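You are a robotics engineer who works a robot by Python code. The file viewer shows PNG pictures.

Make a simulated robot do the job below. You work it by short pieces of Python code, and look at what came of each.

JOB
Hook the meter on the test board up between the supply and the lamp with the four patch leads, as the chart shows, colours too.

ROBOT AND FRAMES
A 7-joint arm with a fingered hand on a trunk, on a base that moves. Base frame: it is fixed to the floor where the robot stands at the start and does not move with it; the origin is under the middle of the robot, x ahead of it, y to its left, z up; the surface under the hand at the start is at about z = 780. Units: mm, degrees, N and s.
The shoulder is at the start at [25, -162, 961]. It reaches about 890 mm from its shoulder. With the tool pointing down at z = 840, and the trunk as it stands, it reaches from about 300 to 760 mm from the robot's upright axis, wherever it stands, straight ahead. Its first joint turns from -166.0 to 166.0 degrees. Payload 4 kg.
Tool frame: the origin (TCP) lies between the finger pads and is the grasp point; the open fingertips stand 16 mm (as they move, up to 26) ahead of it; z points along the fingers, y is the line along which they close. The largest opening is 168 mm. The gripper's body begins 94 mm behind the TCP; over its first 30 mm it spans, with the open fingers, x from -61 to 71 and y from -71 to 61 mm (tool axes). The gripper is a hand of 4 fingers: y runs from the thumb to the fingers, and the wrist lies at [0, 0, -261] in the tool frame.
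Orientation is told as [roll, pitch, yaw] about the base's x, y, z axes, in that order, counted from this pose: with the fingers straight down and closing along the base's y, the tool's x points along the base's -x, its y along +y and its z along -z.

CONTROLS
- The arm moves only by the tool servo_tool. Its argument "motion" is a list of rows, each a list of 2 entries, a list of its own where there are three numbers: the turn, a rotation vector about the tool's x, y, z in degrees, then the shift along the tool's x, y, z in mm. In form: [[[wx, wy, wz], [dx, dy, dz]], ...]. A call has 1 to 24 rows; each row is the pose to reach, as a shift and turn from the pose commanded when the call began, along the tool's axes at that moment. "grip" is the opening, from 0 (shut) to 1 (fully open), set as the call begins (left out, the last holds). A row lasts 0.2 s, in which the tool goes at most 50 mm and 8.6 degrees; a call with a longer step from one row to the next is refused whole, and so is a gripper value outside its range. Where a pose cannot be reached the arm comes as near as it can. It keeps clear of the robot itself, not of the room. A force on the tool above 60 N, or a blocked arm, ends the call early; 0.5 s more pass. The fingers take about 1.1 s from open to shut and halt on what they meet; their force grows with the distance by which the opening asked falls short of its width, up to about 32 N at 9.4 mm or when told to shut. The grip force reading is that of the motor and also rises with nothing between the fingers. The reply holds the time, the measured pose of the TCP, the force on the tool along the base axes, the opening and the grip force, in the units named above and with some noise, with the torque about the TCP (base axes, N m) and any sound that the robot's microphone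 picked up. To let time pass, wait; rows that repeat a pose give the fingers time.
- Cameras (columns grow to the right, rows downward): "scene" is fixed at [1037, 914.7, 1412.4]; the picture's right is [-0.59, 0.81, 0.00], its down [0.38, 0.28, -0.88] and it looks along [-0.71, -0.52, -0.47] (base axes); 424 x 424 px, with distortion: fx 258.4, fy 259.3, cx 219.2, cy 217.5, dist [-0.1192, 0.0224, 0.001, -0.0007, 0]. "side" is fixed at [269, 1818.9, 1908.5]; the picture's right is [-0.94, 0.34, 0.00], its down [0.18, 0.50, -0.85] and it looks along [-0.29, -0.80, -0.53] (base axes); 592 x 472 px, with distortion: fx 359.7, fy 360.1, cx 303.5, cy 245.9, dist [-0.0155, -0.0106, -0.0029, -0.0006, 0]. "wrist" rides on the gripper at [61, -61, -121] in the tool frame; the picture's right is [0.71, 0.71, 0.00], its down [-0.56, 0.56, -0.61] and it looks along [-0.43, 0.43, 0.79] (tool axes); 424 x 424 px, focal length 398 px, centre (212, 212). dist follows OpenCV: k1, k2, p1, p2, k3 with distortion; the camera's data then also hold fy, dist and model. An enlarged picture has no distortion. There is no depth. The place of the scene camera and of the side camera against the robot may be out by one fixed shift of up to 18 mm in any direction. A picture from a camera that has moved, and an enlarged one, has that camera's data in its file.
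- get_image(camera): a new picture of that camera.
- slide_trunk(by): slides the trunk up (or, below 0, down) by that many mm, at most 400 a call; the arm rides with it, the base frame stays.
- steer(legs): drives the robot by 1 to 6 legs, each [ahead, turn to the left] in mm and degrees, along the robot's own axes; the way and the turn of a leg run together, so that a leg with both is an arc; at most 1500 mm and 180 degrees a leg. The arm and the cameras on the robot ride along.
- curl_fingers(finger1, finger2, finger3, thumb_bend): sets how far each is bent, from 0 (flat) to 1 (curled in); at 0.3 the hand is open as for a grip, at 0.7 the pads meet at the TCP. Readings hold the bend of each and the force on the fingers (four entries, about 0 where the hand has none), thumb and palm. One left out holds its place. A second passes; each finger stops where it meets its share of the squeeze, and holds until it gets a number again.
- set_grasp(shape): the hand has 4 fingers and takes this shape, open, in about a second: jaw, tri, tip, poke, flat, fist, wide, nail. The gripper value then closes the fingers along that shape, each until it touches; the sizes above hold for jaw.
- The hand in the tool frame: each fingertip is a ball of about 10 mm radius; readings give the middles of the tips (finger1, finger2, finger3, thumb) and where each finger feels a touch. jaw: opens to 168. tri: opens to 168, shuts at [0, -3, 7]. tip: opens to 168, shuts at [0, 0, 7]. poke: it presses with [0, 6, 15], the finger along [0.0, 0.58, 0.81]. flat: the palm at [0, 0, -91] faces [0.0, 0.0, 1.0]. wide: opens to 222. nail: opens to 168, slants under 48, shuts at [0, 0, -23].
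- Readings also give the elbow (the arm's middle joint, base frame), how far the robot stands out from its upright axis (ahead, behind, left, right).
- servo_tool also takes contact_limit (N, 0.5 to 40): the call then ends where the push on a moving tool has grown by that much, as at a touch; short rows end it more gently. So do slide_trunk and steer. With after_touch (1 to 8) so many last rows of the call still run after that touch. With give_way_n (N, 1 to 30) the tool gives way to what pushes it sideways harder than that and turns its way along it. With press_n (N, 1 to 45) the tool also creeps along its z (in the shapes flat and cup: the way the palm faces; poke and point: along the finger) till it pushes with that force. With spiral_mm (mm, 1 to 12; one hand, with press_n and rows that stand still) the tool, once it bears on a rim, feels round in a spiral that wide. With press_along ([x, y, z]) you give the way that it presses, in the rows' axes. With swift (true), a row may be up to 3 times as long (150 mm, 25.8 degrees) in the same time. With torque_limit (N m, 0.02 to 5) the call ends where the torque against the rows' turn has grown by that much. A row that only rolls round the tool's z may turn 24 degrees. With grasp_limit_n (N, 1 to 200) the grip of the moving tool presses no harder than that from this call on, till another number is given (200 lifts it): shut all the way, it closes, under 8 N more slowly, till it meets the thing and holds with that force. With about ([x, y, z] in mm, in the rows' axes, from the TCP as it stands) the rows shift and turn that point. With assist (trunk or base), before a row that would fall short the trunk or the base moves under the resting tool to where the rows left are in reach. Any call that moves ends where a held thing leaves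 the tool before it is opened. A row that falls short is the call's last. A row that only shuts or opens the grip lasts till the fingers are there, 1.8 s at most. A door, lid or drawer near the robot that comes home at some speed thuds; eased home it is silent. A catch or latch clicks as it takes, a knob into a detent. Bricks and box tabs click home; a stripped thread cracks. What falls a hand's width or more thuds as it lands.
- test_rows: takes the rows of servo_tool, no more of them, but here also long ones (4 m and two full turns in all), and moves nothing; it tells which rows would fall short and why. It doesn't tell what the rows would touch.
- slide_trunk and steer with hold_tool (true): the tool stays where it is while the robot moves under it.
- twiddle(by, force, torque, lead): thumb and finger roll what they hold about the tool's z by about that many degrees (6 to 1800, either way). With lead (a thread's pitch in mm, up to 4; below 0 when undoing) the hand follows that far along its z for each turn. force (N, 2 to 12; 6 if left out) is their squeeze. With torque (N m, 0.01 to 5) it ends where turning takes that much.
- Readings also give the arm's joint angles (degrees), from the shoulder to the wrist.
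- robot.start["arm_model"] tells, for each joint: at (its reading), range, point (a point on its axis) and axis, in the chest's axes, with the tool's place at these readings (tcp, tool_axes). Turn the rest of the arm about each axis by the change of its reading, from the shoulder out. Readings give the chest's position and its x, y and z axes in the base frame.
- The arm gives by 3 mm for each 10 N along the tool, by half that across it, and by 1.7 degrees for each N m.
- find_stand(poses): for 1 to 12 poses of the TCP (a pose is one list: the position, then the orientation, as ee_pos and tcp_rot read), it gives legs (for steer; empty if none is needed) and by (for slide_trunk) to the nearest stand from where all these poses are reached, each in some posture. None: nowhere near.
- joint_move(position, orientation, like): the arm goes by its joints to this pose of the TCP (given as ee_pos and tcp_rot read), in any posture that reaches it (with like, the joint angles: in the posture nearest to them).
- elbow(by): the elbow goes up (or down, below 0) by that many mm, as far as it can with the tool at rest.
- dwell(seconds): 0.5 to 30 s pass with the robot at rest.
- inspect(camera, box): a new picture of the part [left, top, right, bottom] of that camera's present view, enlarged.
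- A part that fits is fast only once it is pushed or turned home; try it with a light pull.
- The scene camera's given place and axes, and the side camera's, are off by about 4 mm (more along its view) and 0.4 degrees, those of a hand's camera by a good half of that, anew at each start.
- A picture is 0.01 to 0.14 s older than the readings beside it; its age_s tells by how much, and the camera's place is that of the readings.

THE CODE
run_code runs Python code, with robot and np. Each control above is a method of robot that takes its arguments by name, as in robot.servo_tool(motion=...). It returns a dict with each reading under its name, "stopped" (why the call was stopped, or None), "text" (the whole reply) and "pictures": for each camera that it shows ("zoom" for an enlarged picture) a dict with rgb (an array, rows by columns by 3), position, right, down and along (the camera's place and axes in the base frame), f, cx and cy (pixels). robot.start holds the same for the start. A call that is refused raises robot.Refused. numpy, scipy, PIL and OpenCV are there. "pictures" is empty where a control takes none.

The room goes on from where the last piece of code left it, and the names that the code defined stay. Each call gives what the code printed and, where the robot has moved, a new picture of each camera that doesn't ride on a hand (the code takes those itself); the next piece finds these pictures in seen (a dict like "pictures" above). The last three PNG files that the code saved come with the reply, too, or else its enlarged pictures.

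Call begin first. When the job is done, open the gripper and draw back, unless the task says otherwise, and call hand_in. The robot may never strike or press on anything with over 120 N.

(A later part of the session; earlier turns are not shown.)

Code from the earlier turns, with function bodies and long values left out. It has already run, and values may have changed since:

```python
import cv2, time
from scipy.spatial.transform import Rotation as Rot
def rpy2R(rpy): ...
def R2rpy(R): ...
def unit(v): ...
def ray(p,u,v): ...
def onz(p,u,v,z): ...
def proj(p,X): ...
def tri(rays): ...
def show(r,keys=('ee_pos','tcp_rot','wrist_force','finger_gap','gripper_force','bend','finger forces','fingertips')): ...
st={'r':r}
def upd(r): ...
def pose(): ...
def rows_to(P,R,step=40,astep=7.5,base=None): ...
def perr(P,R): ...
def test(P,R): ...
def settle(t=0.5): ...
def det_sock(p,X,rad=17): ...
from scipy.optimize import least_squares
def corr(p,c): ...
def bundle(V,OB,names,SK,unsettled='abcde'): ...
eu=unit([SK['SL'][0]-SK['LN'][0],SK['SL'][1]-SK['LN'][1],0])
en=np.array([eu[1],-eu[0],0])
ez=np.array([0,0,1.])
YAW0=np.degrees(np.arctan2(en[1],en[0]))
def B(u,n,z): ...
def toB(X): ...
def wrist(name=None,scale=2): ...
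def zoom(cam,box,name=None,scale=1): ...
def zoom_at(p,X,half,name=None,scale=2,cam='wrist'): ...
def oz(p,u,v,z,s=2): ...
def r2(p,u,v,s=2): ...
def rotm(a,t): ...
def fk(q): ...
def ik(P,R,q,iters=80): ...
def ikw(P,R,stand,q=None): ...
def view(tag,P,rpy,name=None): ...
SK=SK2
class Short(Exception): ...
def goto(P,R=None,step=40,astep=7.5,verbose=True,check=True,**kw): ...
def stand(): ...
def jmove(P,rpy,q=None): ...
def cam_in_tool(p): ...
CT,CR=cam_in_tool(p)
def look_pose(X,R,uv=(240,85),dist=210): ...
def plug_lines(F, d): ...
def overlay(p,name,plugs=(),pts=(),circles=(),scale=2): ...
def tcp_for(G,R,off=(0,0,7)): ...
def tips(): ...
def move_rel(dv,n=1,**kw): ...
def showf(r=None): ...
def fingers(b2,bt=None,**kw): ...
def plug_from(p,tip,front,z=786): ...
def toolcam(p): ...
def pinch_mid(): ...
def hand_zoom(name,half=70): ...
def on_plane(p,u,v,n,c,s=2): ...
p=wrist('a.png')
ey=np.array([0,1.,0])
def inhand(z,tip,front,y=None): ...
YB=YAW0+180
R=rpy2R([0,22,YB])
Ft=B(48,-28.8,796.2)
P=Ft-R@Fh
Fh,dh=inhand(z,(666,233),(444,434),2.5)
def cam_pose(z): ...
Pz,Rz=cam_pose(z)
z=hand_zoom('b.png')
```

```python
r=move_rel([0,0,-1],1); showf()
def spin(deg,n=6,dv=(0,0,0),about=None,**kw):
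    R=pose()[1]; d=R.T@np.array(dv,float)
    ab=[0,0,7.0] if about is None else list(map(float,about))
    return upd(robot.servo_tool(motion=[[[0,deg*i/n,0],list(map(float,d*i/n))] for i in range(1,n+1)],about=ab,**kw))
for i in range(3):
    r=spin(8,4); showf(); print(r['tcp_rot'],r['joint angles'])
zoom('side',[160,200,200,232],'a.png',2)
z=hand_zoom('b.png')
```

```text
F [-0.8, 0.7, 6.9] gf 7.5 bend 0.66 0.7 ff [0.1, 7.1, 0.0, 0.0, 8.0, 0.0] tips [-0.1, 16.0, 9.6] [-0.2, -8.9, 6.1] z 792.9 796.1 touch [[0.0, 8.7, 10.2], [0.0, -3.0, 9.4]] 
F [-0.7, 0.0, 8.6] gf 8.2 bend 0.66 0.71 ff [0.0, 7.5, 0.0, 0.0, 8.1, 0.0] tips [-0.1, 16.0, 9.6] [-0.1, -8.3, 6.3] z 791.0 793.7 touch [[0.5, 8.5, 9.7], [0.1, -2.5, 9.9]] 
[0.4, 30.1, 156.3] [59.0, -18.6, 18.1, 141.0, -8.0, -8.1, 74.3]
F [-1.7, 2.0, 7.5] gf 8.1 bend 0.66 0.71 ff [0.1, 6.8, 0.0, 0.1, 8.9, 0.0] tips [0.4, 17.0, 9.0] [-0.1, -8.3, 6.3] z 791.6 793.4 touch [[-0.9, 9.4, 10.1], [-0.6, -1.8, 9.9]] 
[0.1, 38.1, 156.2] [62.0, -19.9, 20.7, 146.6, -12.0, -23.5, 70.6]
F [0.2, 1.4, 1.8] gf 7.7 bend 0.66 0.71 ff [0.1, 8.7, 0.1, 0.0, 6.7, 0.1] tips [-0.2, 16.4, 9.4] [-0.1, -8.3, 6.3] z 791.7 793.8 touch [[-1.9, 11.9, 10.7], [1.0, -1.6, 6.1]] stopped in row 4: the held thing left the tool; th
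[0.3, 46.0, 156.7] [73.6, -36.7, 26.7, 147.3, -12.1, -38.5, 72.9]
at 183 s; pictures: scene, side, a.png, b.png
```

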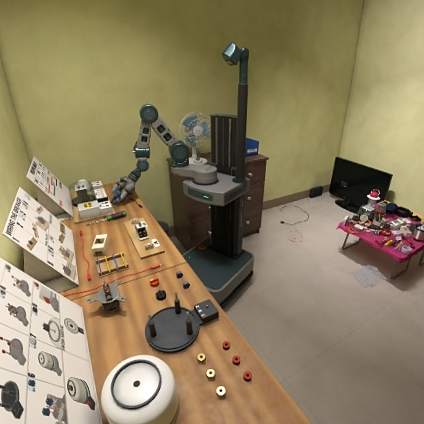

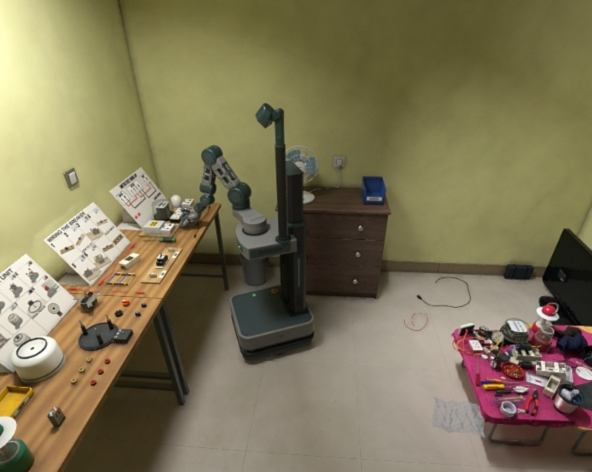

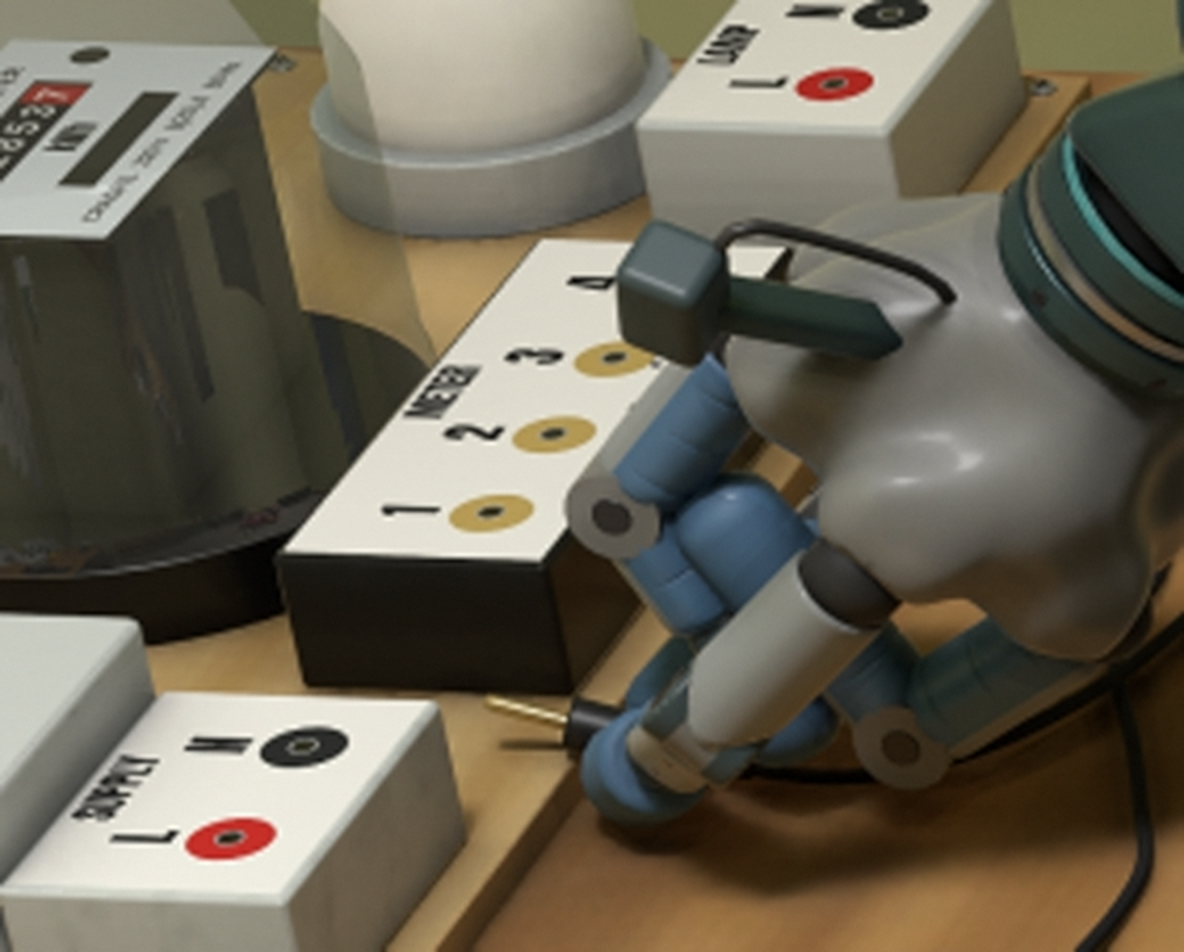

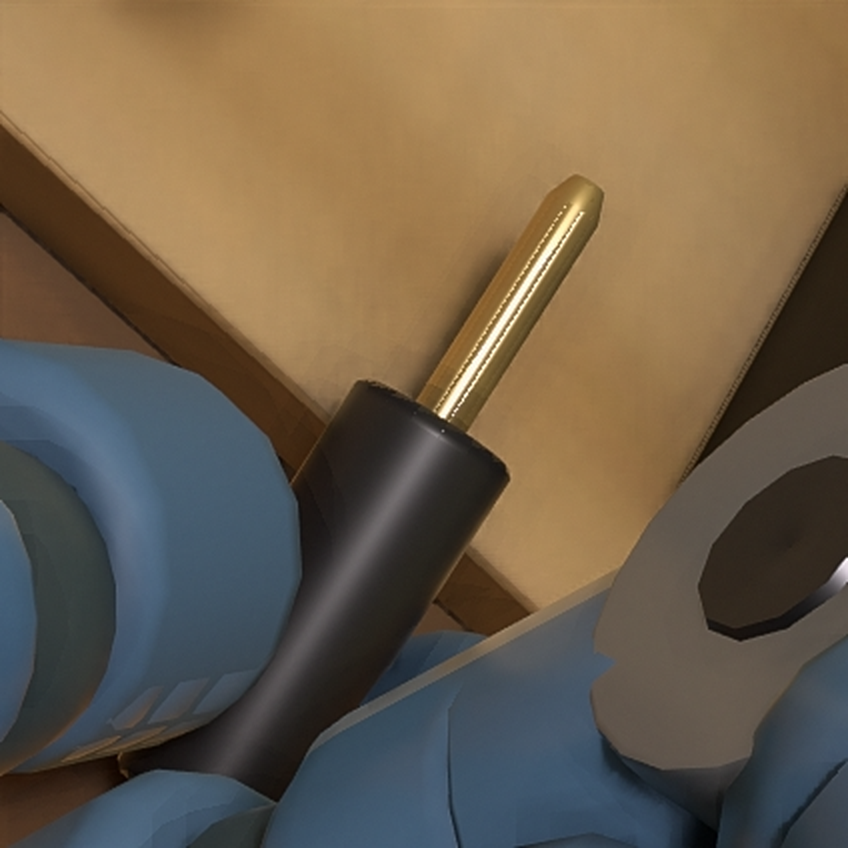

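```python
r=upd(robot.servo_tool(motion=[[[0,0,0],[0,0,0]]],grasp_limit_n=22)); showf()
fingers(0.73); settle(1); showf()
r=move_rel([0,0,6],3); showf()
r=move_rel(np.array([0,0,25])-20*en,5); showf()
settle(2); showf()
z=hand_zoom('b.png')
zoom('side',[160,195,200,227],'a.png',2)
```

```text
F [-0.9, -0.2, 0.7] gf 2.1 bend 0.67 0.7 ff [0.0, 2.6, 0.0, 0.0, 1.7, 0.0] tips [-0.4, 14.5, 7.8] [-0.4, -11.2, 8.0] z 791.5 791.3 touch [[-2.5, 11.0, 12.1], [-0.1, -3.1, 9.2]] 
F [0.0, 2.2, 3.8] gf 15.7 bend 0.63 0.73 ff [0.1, 17.3, 0.0, 0.0, 12.8, 0.1] tips [0.1, 20.8, 10.3] [0.0, -2.2, 3.3] z 792.0 796.7 touch [[-1.8, 17.8, 11.5], [0.4, 3.8, 6.5]] 
F [-0.1, 2.5, 4.1] gf 15.1 bend 0.63 0.73 ff [0.0, 17.2, 0.1, 0.1, 12.9, 0.1] tips [0.1, 20.8, 10.3] [0.0, -2.2, 3.3] z 792.0 796.7 touch [[-1.9, 17.5, 12.6], [-0.5, 4.6, 5.9]] 
F [0.0, -0.6, 0.1] gf 10.8 bend 0.63 0.73 ff [0.0, 11.0, 0.1, 0.1, 10.6, 0.0] tips [0.3, 22.0, 11.7] [0.0, -0.8, 3.2] z 794.3 799.9 touch [[-0.7, 17.1, 9.1], [0.2, 4.3, 6.7]] 
F [-0.2, -0.1, 0.1] gf 10.8 bend 0.63 0.73 ff [0.0, 11.1, 0.0, 0.1, 10.7, 0.1] tips [0.3, 22.0, 11.7] [0.0, -0.8, 3.2] z 820.1 825.7 touch [[-0.8, 16.9, 9.5], [0.0, 4.8, 5.9]] 
F [0.0, 0.2, -0.6] gf 10.6 bend 0.63 0.73 ff [0.1, 10.9, 0.0, 0.1, 10.6, 0.0] tips [0.3, 22.0, 11.7] [0.0, -0.8, 3.2] z 820.0 825.6 touch [[-1.1, 16.6, 8.8], [-0.6, 5.6, 5.7]]
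at 190 s; pictures: scene, side, b.png, a.png
```

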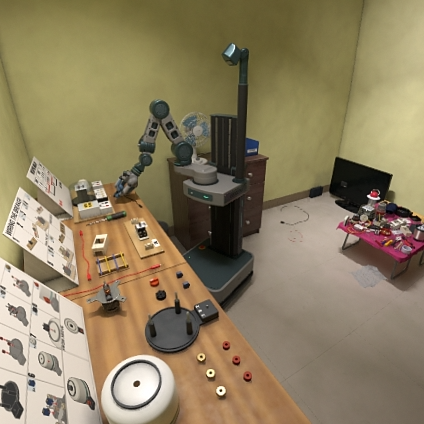

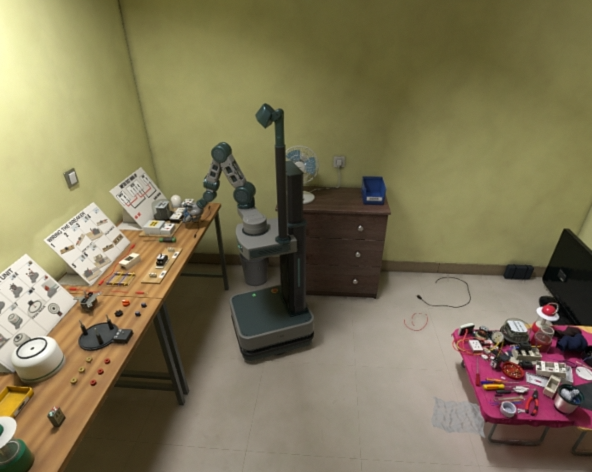

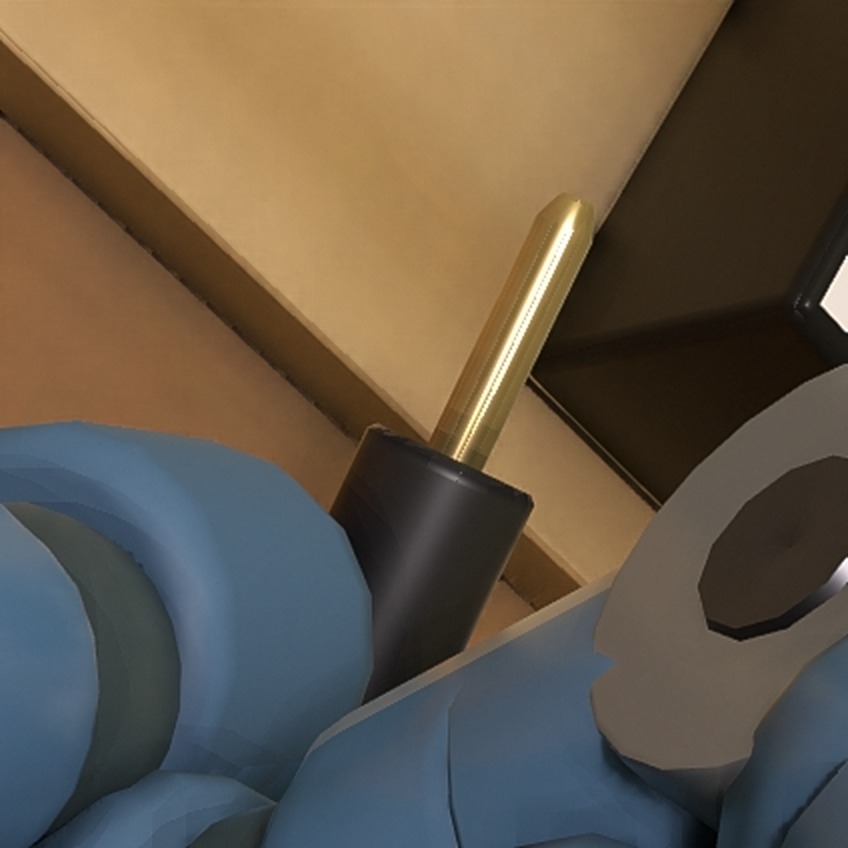

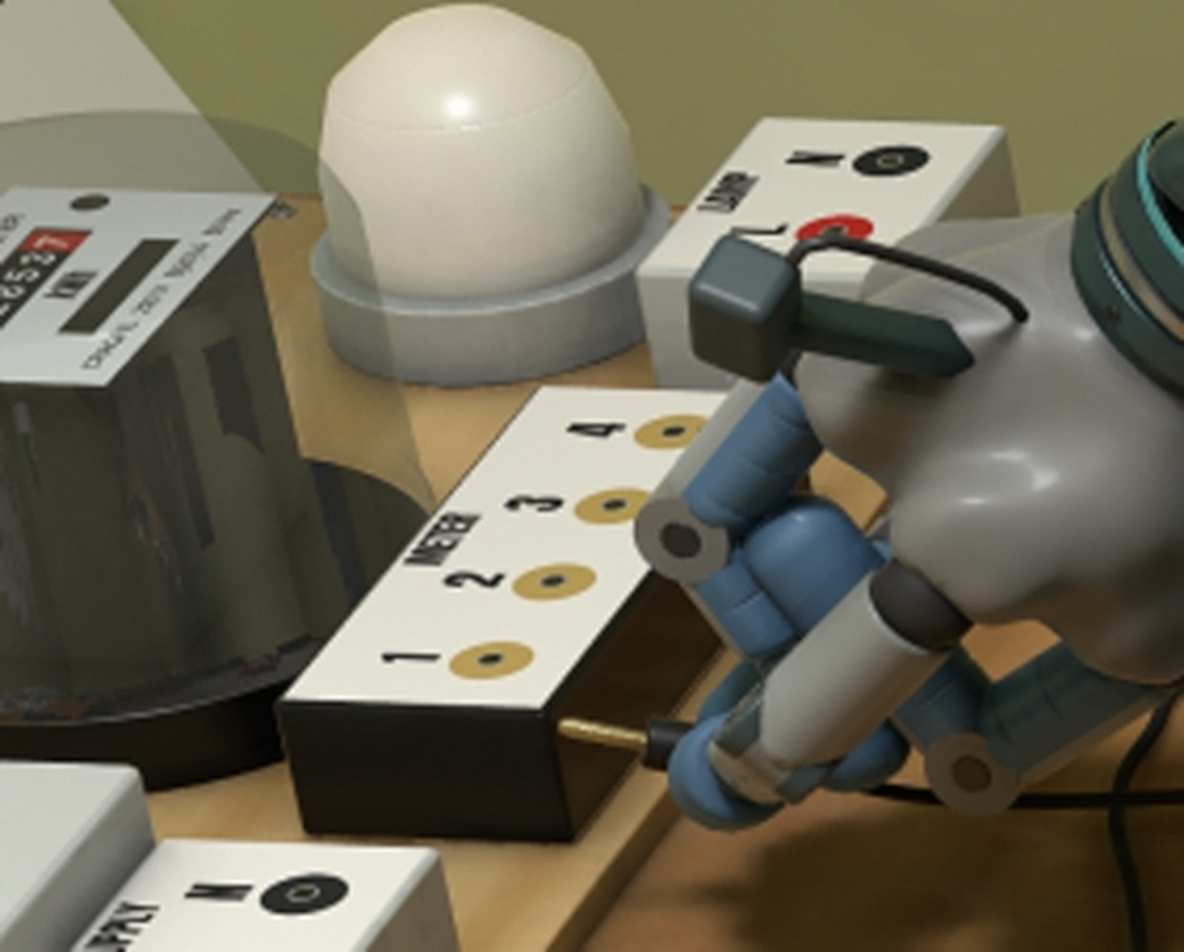

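```python
def inhand(z,tip,front,shift=0):
    zt=toolcam(z); f=np.array(st['r']['fingertips']); m=(f[1]+f[3])/2; nrm=unit(f[1]-f[3]); c=m+shift*nrm
    T=on_plane(zt,*tip,nrm,c); Fh=on_plane(zt,*front,nrm,c); dh=unit(T-Fh)
    s=(Fh-m)@dh; off=(Fh-m)-s*dh
    print('mid',m,'front',Fh,'tip',T,'len %.1f  d %s theta %.1f  s %.1f delta %.1f'%(np.linalg.norm(T-Fh),np.round(dh,2).tolist(),np.degrees(np.arcsin(dh[2])),s,off@np.cross(dh,nrm)))
    return Fh,dh
Fh,dh=inhand(z,(573,200),(452,467))
overlay(toolcam(z),'a.png',[(Fh,dh)])
def R_insert(dh,az=0):
    # plug axis down, tool z leaning toward +n turned by az
    a=unit(np.array([0,0,1.])-dh*dh[2]); h=Rot.from_euler('z',az,degrees=True).apply(en)
    return np.array([-ez,h,np.cross(-ez,h)]).T@np.array([dh,a,np.cross(dh,a)])
RI=R_insert(dh); print(R2rpy(RI))
goto(B(60,-45,885),None,15); showf()
R1=pose()[1]@Rot.from_euler('z',-90,degrees=True).as_matrix(); print(R1[:,0]@eu,R1[:,0]@ez)
test(B(70,-45,885),R1)
```

```text
mid [ 0.1 10.6  7.4] front [13.6  6.4 18.3] tip [29.3  2.1 29.2] len 19.5  d [0.8, -0.22, 0.56] theta 33.9  s 17.8 delta 1.2
[ 21.4 -53.2 -49.8]
goto [ 321.9 -344.8  885. ] err [ 0.3  0.2 -1.2] 0.0 F [0.0, -0.2, 0.0] q [94.5, -72.4, 12.2, 135.3, 1.1, -13.3, 91.1] 
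F [0.0, -0.2, 0.0] gf 10.7 bend 0.63 0.73 ff [0.0, 11.0, 0.1, 0.1, 10.8, 0.0] tips [0.3, 22.0, 11.7] [0.9, -1.4, 2.0] z 878.4 885.4 touch [[-1.5, 16.7, 8.8], [0.2, 4.9, 6.8]] 
0.9999802000056706 -0.003643774232779236
every row is in reach
fingertips at the last pose, as now bent (base frame): [[304.0, -344.0, 901.0], [348.0, -346.0, 892.0], [300.0, -299.0, 922.0], [327.0, -337.0, 882.0]]
at 191 s; pictures: scene, side, a.png
```

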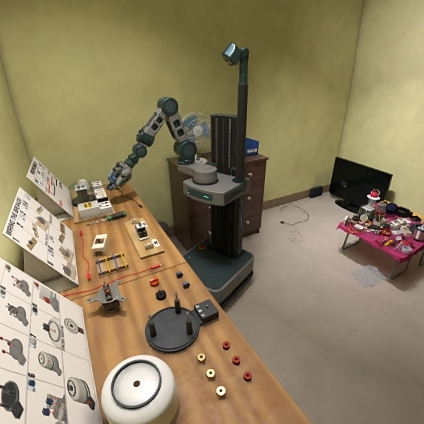

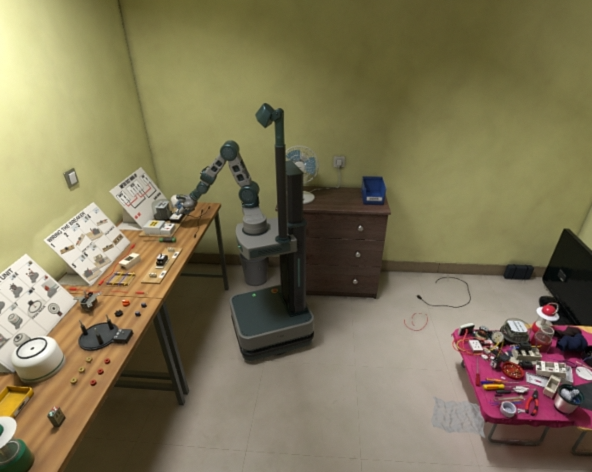

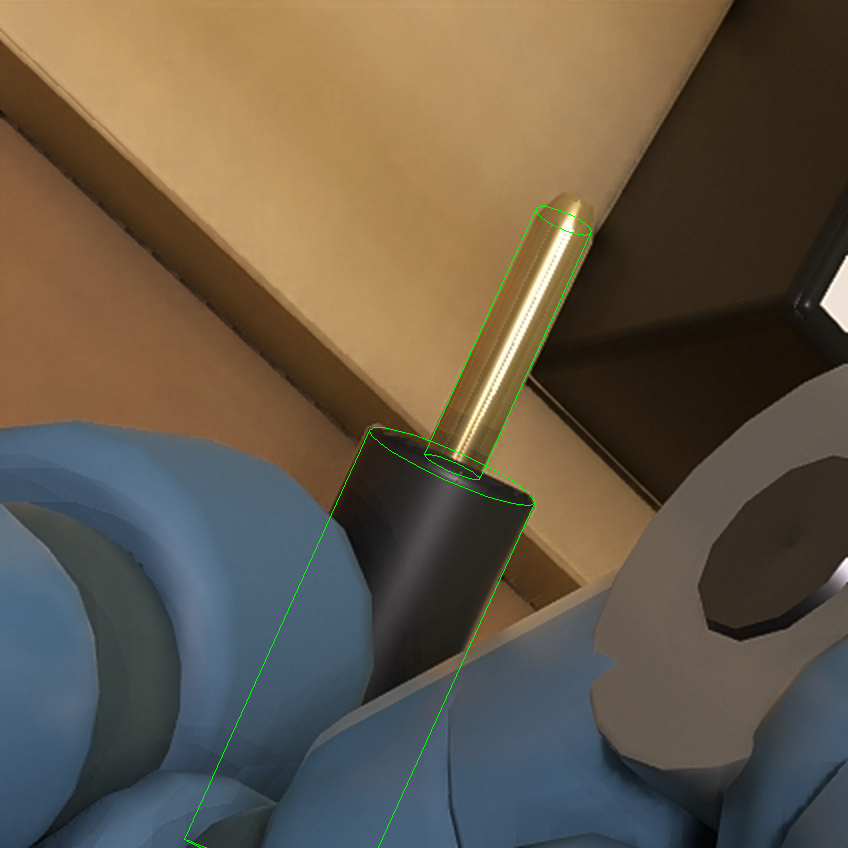

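```python
goto(B(70,-45,885),R1,15,6); showf()
Th=Fh+18*dh
def tcp_tip(X,R,Th): return np.array(X)-R@Th
goto(tcp_tip(SK['SN']+[0,0,25]-10*en,RI,Th),RI,15,6); showf()
goto(tcp_tip(SK['SN']+[0,0,12],RI,Th),RI,15,6); settle(); showf()
z=hand_zoom(None,100); Pz,Rz=cam_pose(z)
overlay(z,'a.png',[(Pz+Rz@Fh,Rz@dh)],circles=[(SK['SN'],9),(SK['SN'],2)])
def ext_zoom(cam,X,name,half):
    S=robot.start['pictures'][cam]
    K=np.array([[S['f'],0,S['cx']],[0,S['fy'],S['cy']],[0,0,1]]); Bm=np.array([S['right'],S['down'],S['along']])
    uv=cv2.projectPoints((Bm@(np.array(X)-S['position'])).reshape(1,3),np.zeros(3),np.zeros(3),K,np.array(S['dist'],float))[0][0,0]
    return zoom(cam,[uv[0]-half,uv[1]-half,uv[0]+half,uv[1]+half],name,2)
zs=ext_zoom('side',SK['SN']+[0,0,25],'b.png',16)
zc=ext_zoom('scene',SK['SN']+[0,0,25],'c.png',16)
```

```text
goto [ 325.9 -335.7  885. ] err [0.3 0.9 0.1] 0.1 F [-0.7, -0.5, -0.4] q [102.4, -84.0, 17.0, 129.8, 3.9, -12.5, 4.2] 
F [-0.7, -0.5, -0.4] gf 11.0 bend 0.63 0.73 ff [0.1, 11.0, 0.0, 0.0, 10.8, 0.1] tips [0.3, 22.0, 11.7] [0.9, -1.4, 2.0] z 892.6 882.5 touch [[-0.2, 16.7, 9.0], [0.5, 4.9, 5.5]] 
goto [ 361.8 -320.2  886.1] err [-1.  -0.5  0.2] 0.1 F [-0.2, -0.7, -0.3] q [97.0, -86.5, 22.0, 133.3, 12.6, -30.1, -60.9] 
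F [-0.2, -0.7, -0.3] gf 10.7 bend 0.63 0.73 ff [0.1, 10.9, 0.0, 0.0, 10.8, 0.1] tips [0.3, 22.0, 11.7] [0.9, -1.4, 2.0] z 883.9 883.8 touch [[-1.4, 16.2, 9.1], [0.0, 4.8, 5.9]] 
goto [ 370.9 -324.2  873.1] err [0.4 0.4 0. ] 0.1 F [0.2, 0.7, -0.2] q [96.2, -84.9, 25.5, 131.6, 12.2, -32.1, -61.1] 
F [0.4, -1.0, 0.1] gf 10.7 bend 0.63 0.73 ff [0.1, 11.1, 0.0, 0.0, 10.8, 0.0] tips [0.3, 22.0, 11.7] [0.9, -1.4, 2.0] z 871.2 871.0 touch [[-1.6, 16.8, 9.4], [0.1, 4.9, 5.5]]
at 200 s; pictures: scene, side, a.png, b.png, c.png
```

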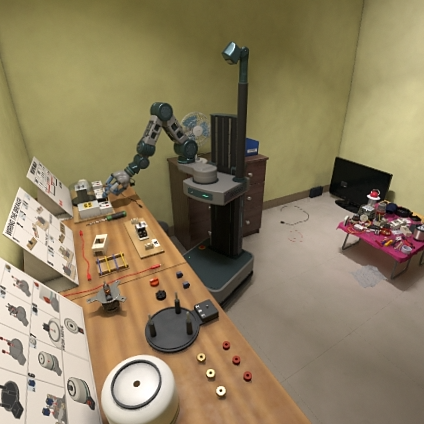

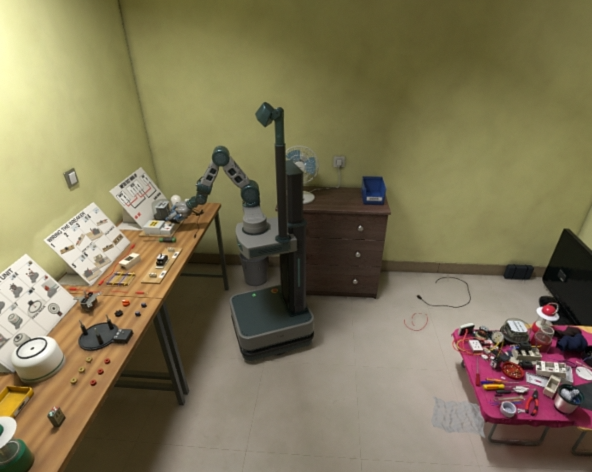

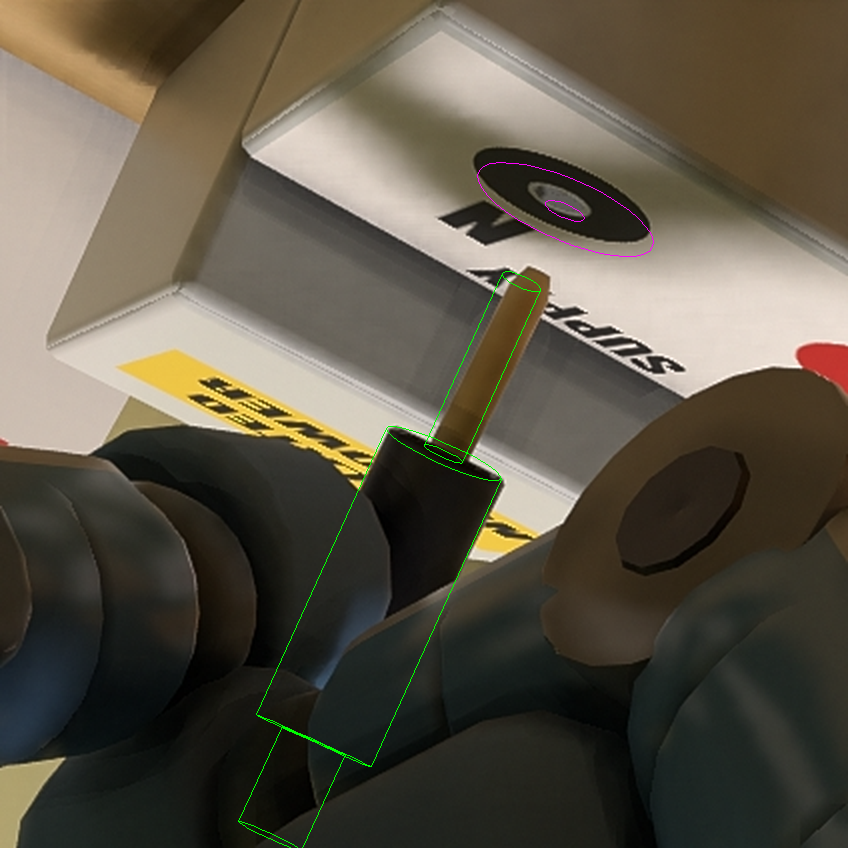

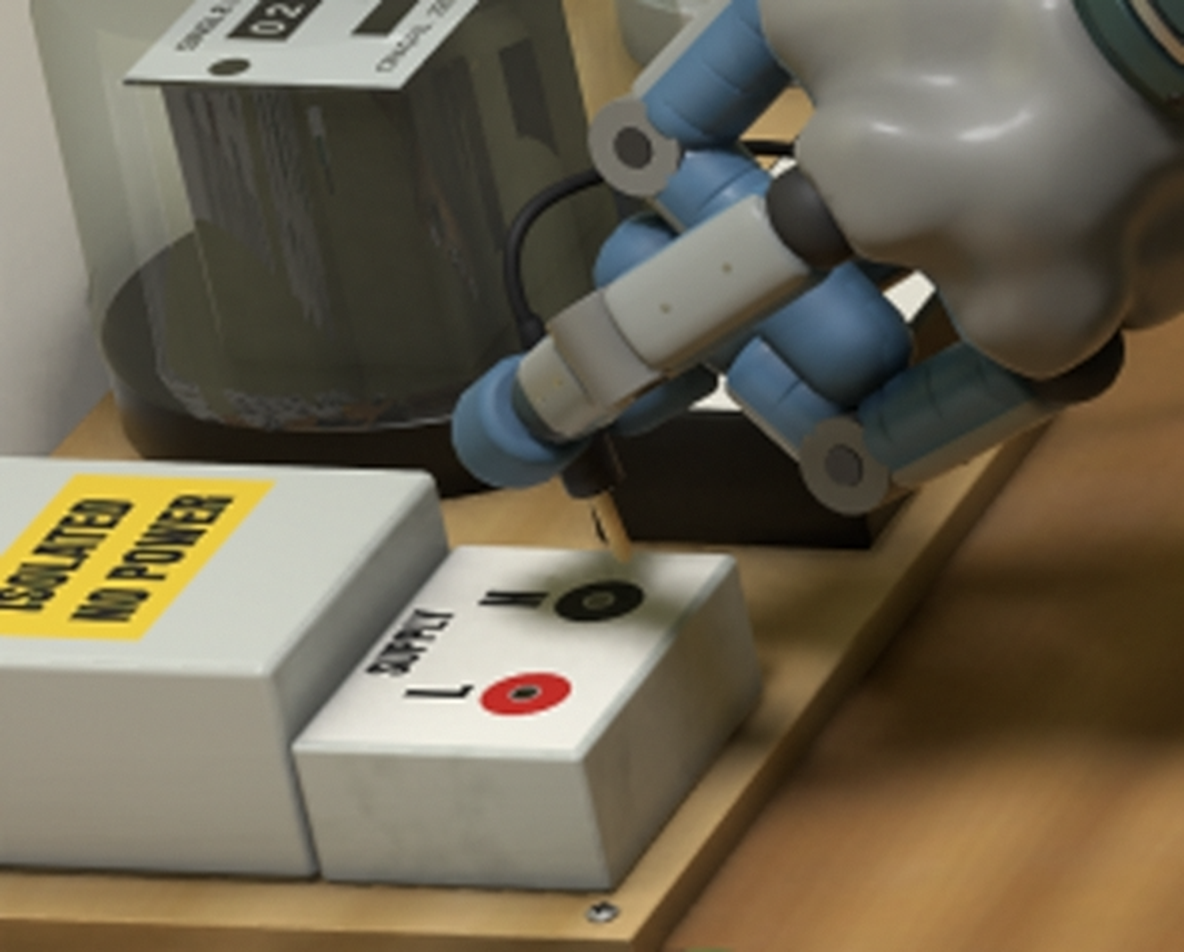

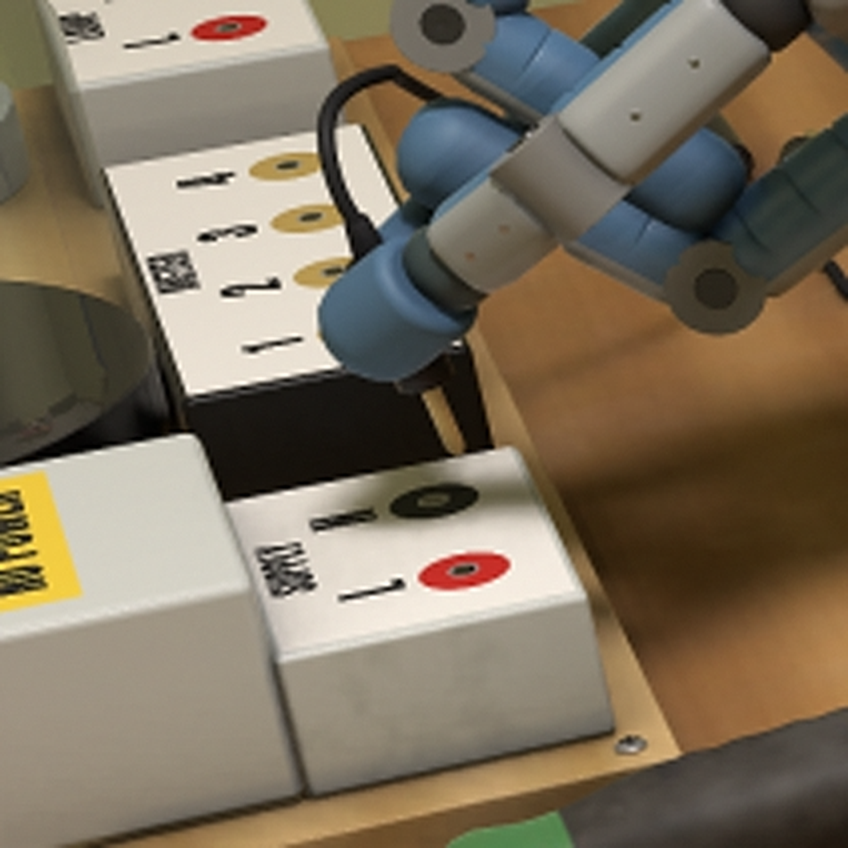

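```python
def anchor(p,X,uv,s=2):
    # shift the camera sideways so that X falls on pixel uv
    q=dict(p); o,d=ray(p,uv[0]/s,uv[1]/s); v=np.array(X)-o; q['position']=o+(v-(v@d)*d); return q
def fit_plug(views,X0,d0=(0,0,-1),prior=None):
    # views: list of (cam, sigma_mm, [(dist from tip or None, (u,v)),...])
    d0=unit(d0); a=unit(np.cross(d0,[1,0.3,0.2])); b=np.cross(d0,a)
    def res(x):
        T=x[:3]; d=unit(d0+x[3]*a+x[4]*b); out=[]
        for cam,sg,obs in views:
            for s_,uv in obs:
                o,r_=ray(cam,uv[0]/2,uv[1]/2)
                if s_ is None:
                    n=unit(np.cross(r_,d)); out.append((T-o)@n/sg)
                else:
                    v=T-s_*d-o; out+=list((v-(v@r_)*r_)/sg)
        if prior: out+=prior(T,d)
        return np.array(out)
    s=least_squares(res,np.r_[X0,0,0]); T=s.x[:3]; d=unit(d0+s.x[3]*a+s.x[4]*b)
    sd=np.sqrt(np.diag(np.linalg.inv(s.jac.T@s.jac)))
    print('fit rms %.2f'%np.sqrt(np.mean(s.fun**2)),'sd',np.round(sd[:3],2).tolist(),np.round(np.degrees(sd[3:]),1).tolist())
    return T,d
def vb(v): return np.array([v@eu,v@en,v[2]])
S_=SK['SN']
cw=anchor(z,S_,(563,195)); cs=anchor(zs,S_,(599,600)); cc=anchor(zc,S_,(434,499))
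T,dd=fit_plug([(cw,0.2,[(0,(538,270)),(18.3,(448,451))]),(cs,0.6,[(0,(625,561)),(58,(531,322))]),(cc,0.6,[(0,(458,453)),(58,(358,222))])],S_+[0,0,12])
print('tip-socket',vb(T-S_),'lean',np.degrees(vb(dd)[:2]))
Pz,Rz=cam_pose(cw); Th=Rz.T@(T-Pz); dh=Rz.T@dd; print(Th,np.round(dh,3).tolist(),'cam shift',vb(cw['position']-z['position']))
for c_,n_ in((cw,'a.png'),(cs,'b.png'),(cc,'c.png')): overlay(c_,n_,[(T-18*dd,dd)],circles=[(S_,9),(S_,2)])
```

```text
fit rms 0.81 sd [0.42, 0.18, 0.16] [0.7, 0.7]
tip-socket [-1.7 -6.6  9.2] lean [-1.6 -8.4]
[31.2 -0.1 22.6] [0.863, -0.267, 0.429] cam shift [0.9 0.1 1.2]
at 200 s; pictures: a.png, b.png, c.png
```

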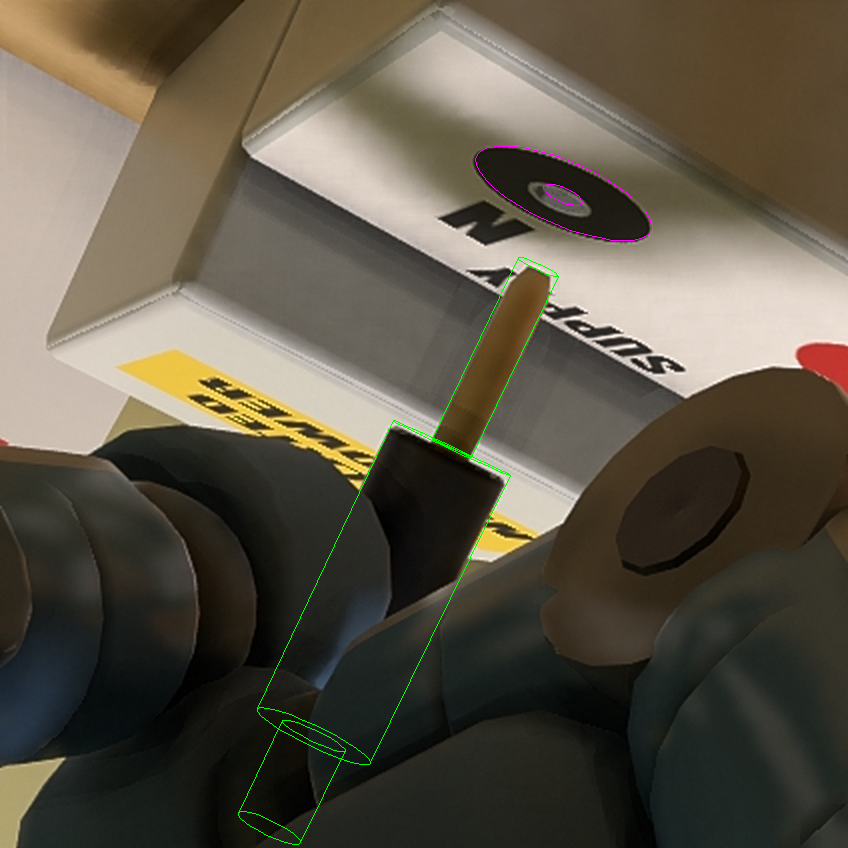

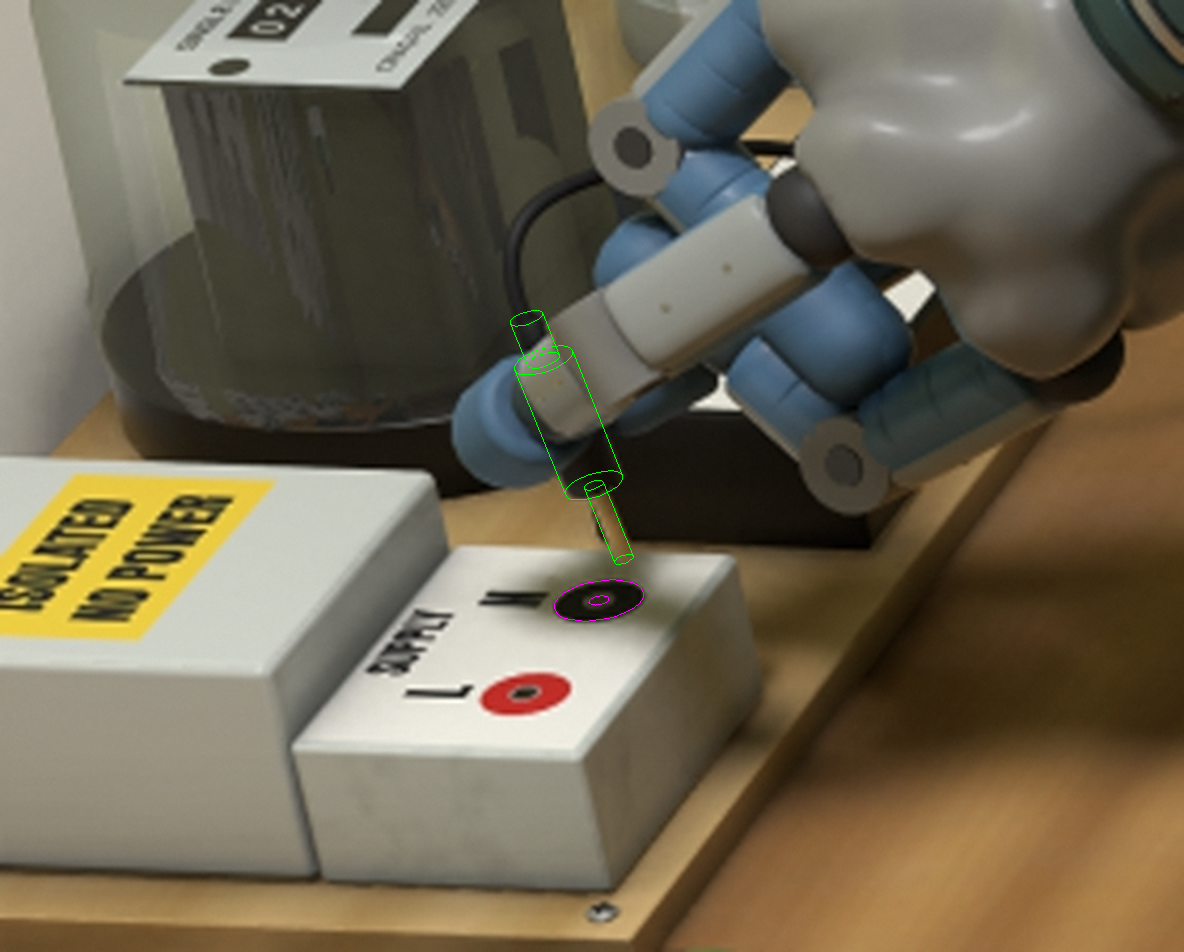

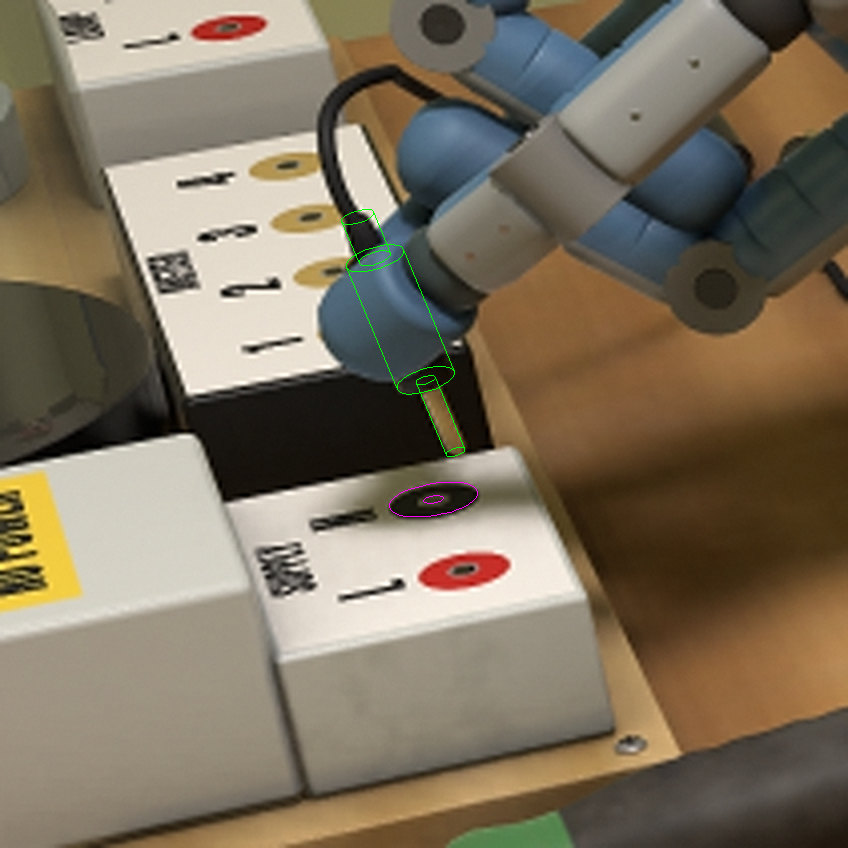

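```python
def adjust(T,dd,Tgoal,Th,rot=True,**kw):
    R=pose()[1]
    ax=np.cross(dd,-ez); ang=np.degrees(np.arcsin(min(1,np.linalg.norm(ax)))) if rot else 0
    w=R.T@unit(ax+1e-12)*ang; dv=R.T@(np.array(Tgoal)-T)
    n=max(2,int(np.ceil(max(ang/3,np.linalg.norm(dv)/5))))
    rows=[[list(map(float,w*i/n)),list(map(float,dv*i/n))] for i in range(1,n+1)]
    r=upd(robot.servo_tool(motion=rows,about=list(map(float,Th)),**kw))
    if r['stopped']: print(r['stopped'])
    return r
def look3(k,half=60):
    global z,zs,zc
    p=wrist(); z=zoom_at(p,SK[k]+[0,0,12],half)
    zs=ext_zoom('side',SK[k]+[0,0,25],None,14); zc=ext_zoom('scene',SK[k]+[0,0,25],None,14)
    Pz,Rz=cam_pose(z)
    overlay(z,'a.png',[(Pz+Rz@(Th-18*dh),Rz@dh)],circles=[(SK[k],9)])
    overlay(zs,'b.png'); overlay(zc,'c.png')
adjust(T,dd,S_+[0,0,4],Th); settle(); showf(); look3('SN')
```

```text
F [0.0, 0.1, -0.7] gf 11.3 bend 0.63 0.73 ff [0.1, 11.1, 0.0, 0.0, 10.9, 0.1] tips [0.3, 22.0, 11.7] [0.9, -1.4, 2.0] z 867.5 865.0 touch [[-1.4, 16.9, 9.6], [-0.1, 5.3, 6.6]]
at 201 s; pictures: scene, side, a.png, b.png, c.png
```

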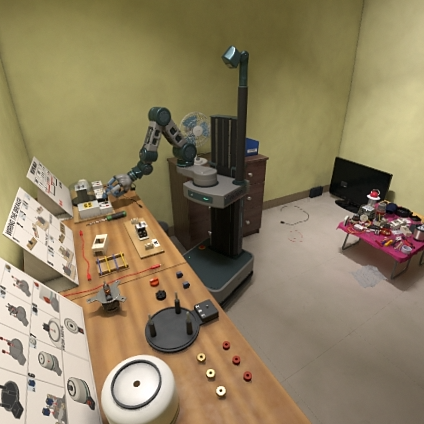

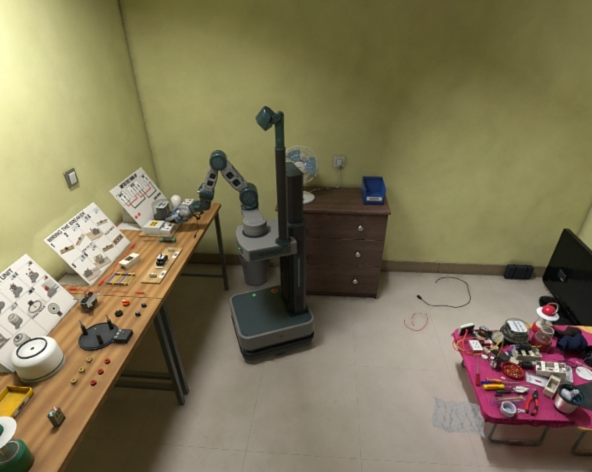

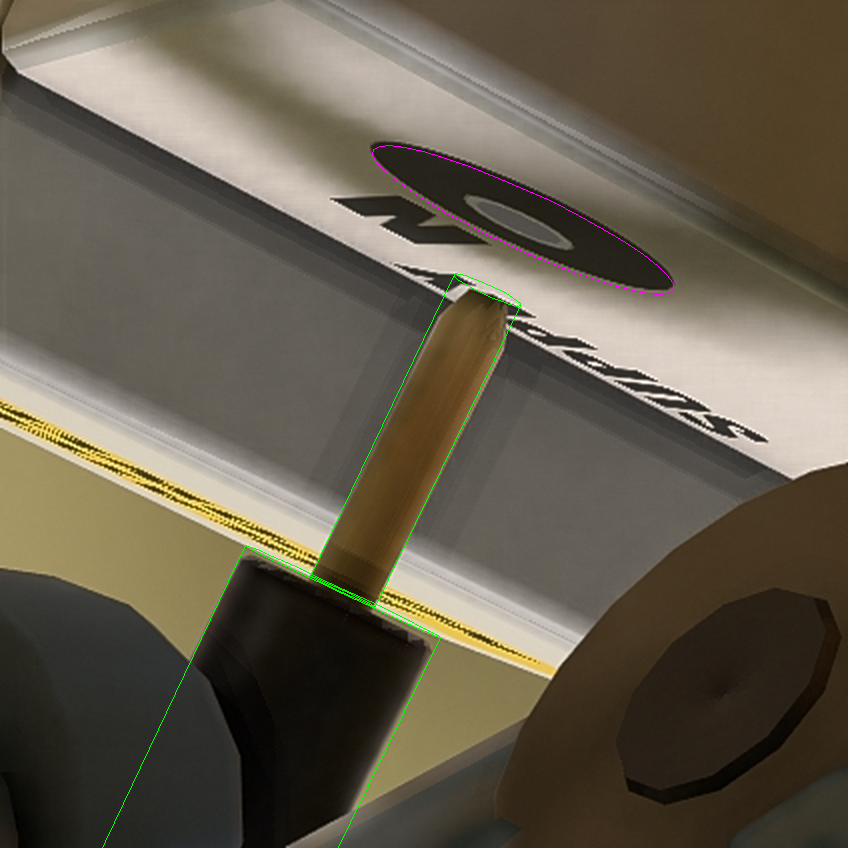

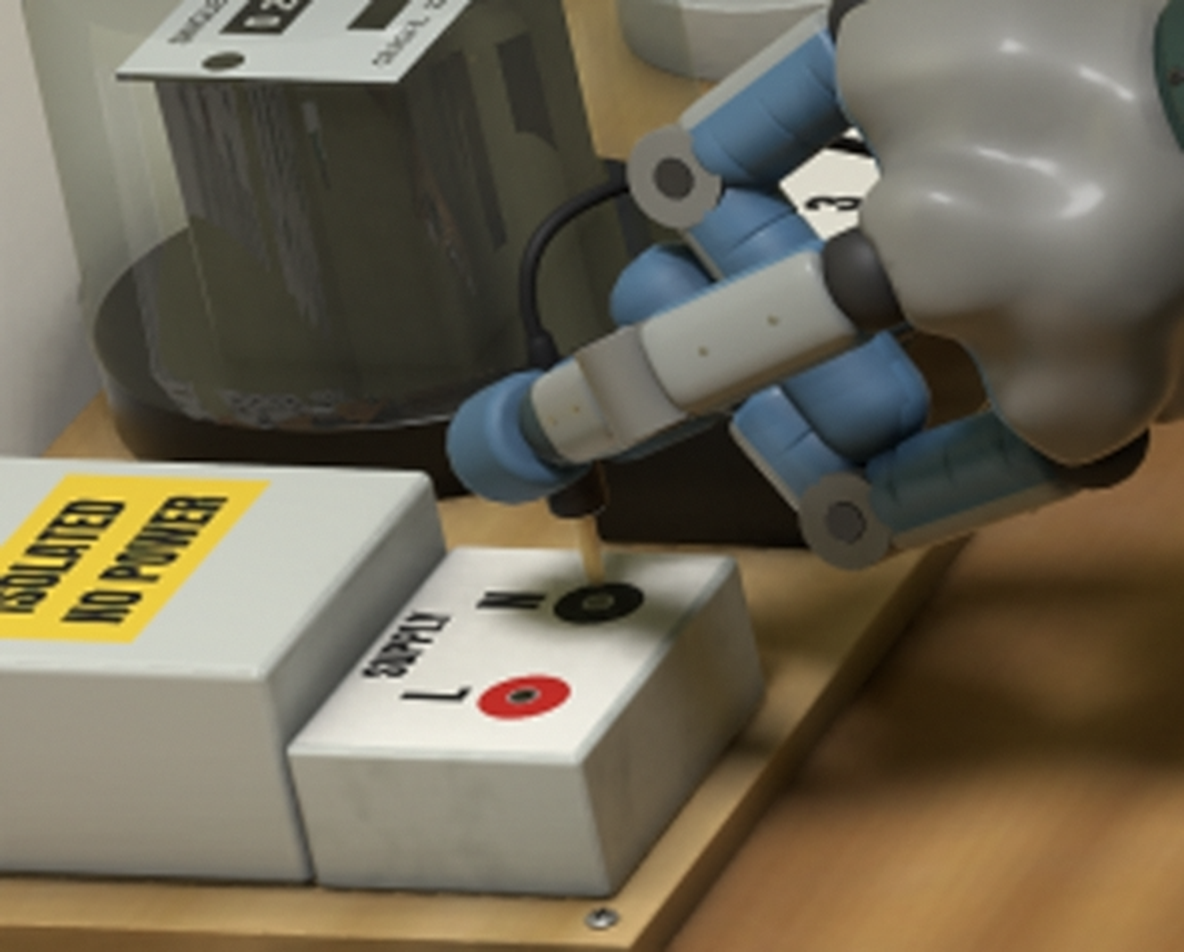

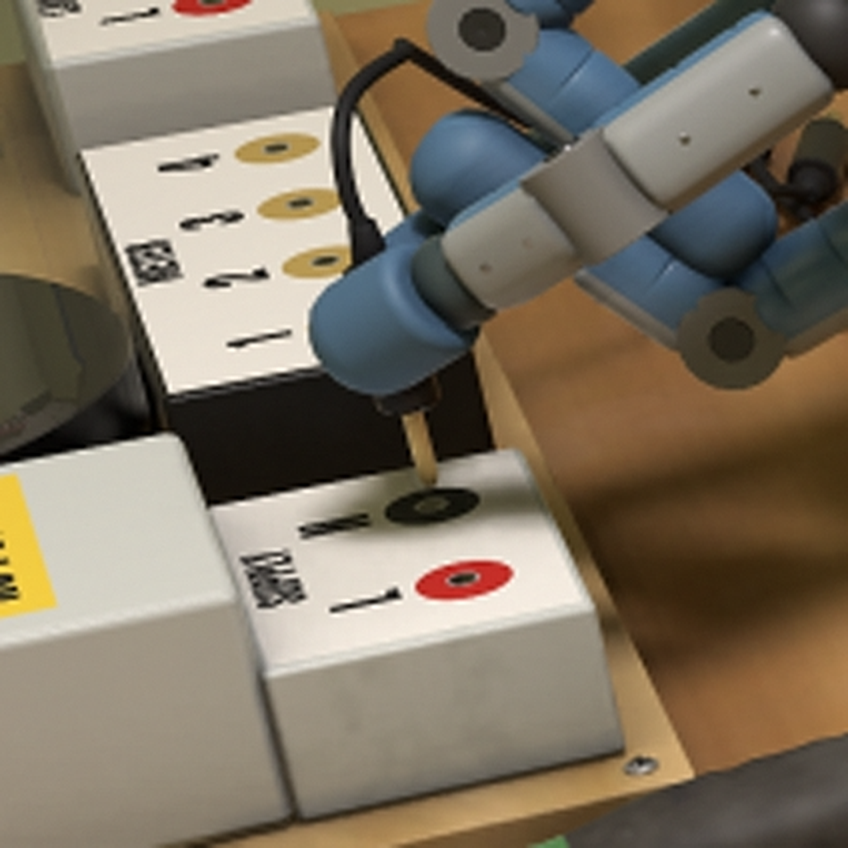

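```python
def fit3(k,w,s,c):
    # each: (socket uv, tip uv, other uv or None)
    global T,dd,Th,dh
    S_=SK[k]; views=[]
    cw=anchor(z,S_,w[0]); views.append((cw,0.2,[(0,w[1])]+([(18.3,w[2])] if w[2] else [])))
    for cam,o in ((zs,s),(zc,c)):
        if o: views.append((anchor(cam,S_,o[0]),0.6,([(0,o[1])] if o[1] else [])+([(57,o[2])] if o[2] else [])))
    Pz,Rz=cam_pose(cw); d0=Rz@dh
    T,dd=fit_plug(views,S_+[0,0,8],prior=lambda T,d:list((d-d0)/0.15))
    print('tip-socket',vb(T-S_),'lean',np.degrees(vb(dd)[:2]))
    Th=Rz.T@(T-Pz); dh=Rz.T@dd; print('Th',Th,np.round(dh,3).tolist())
fit3('SN',((523,217),(487,297),(340,598)),((598,602),(597,585),(540,337)),((432,505),(430,485),(363,225)))
```

```text
fit rms 0.35 sd [0.43, 0.18, 0.13] [0.7, 0.7]
tip-socket [ 0.  -0.4  4.5] lean [ 0.6 -0.8]
Th [31.2  0.1 22.2] [0.868, -0.256, 0.425]
at 201 s; pictures: none, as the robot has not moved
```

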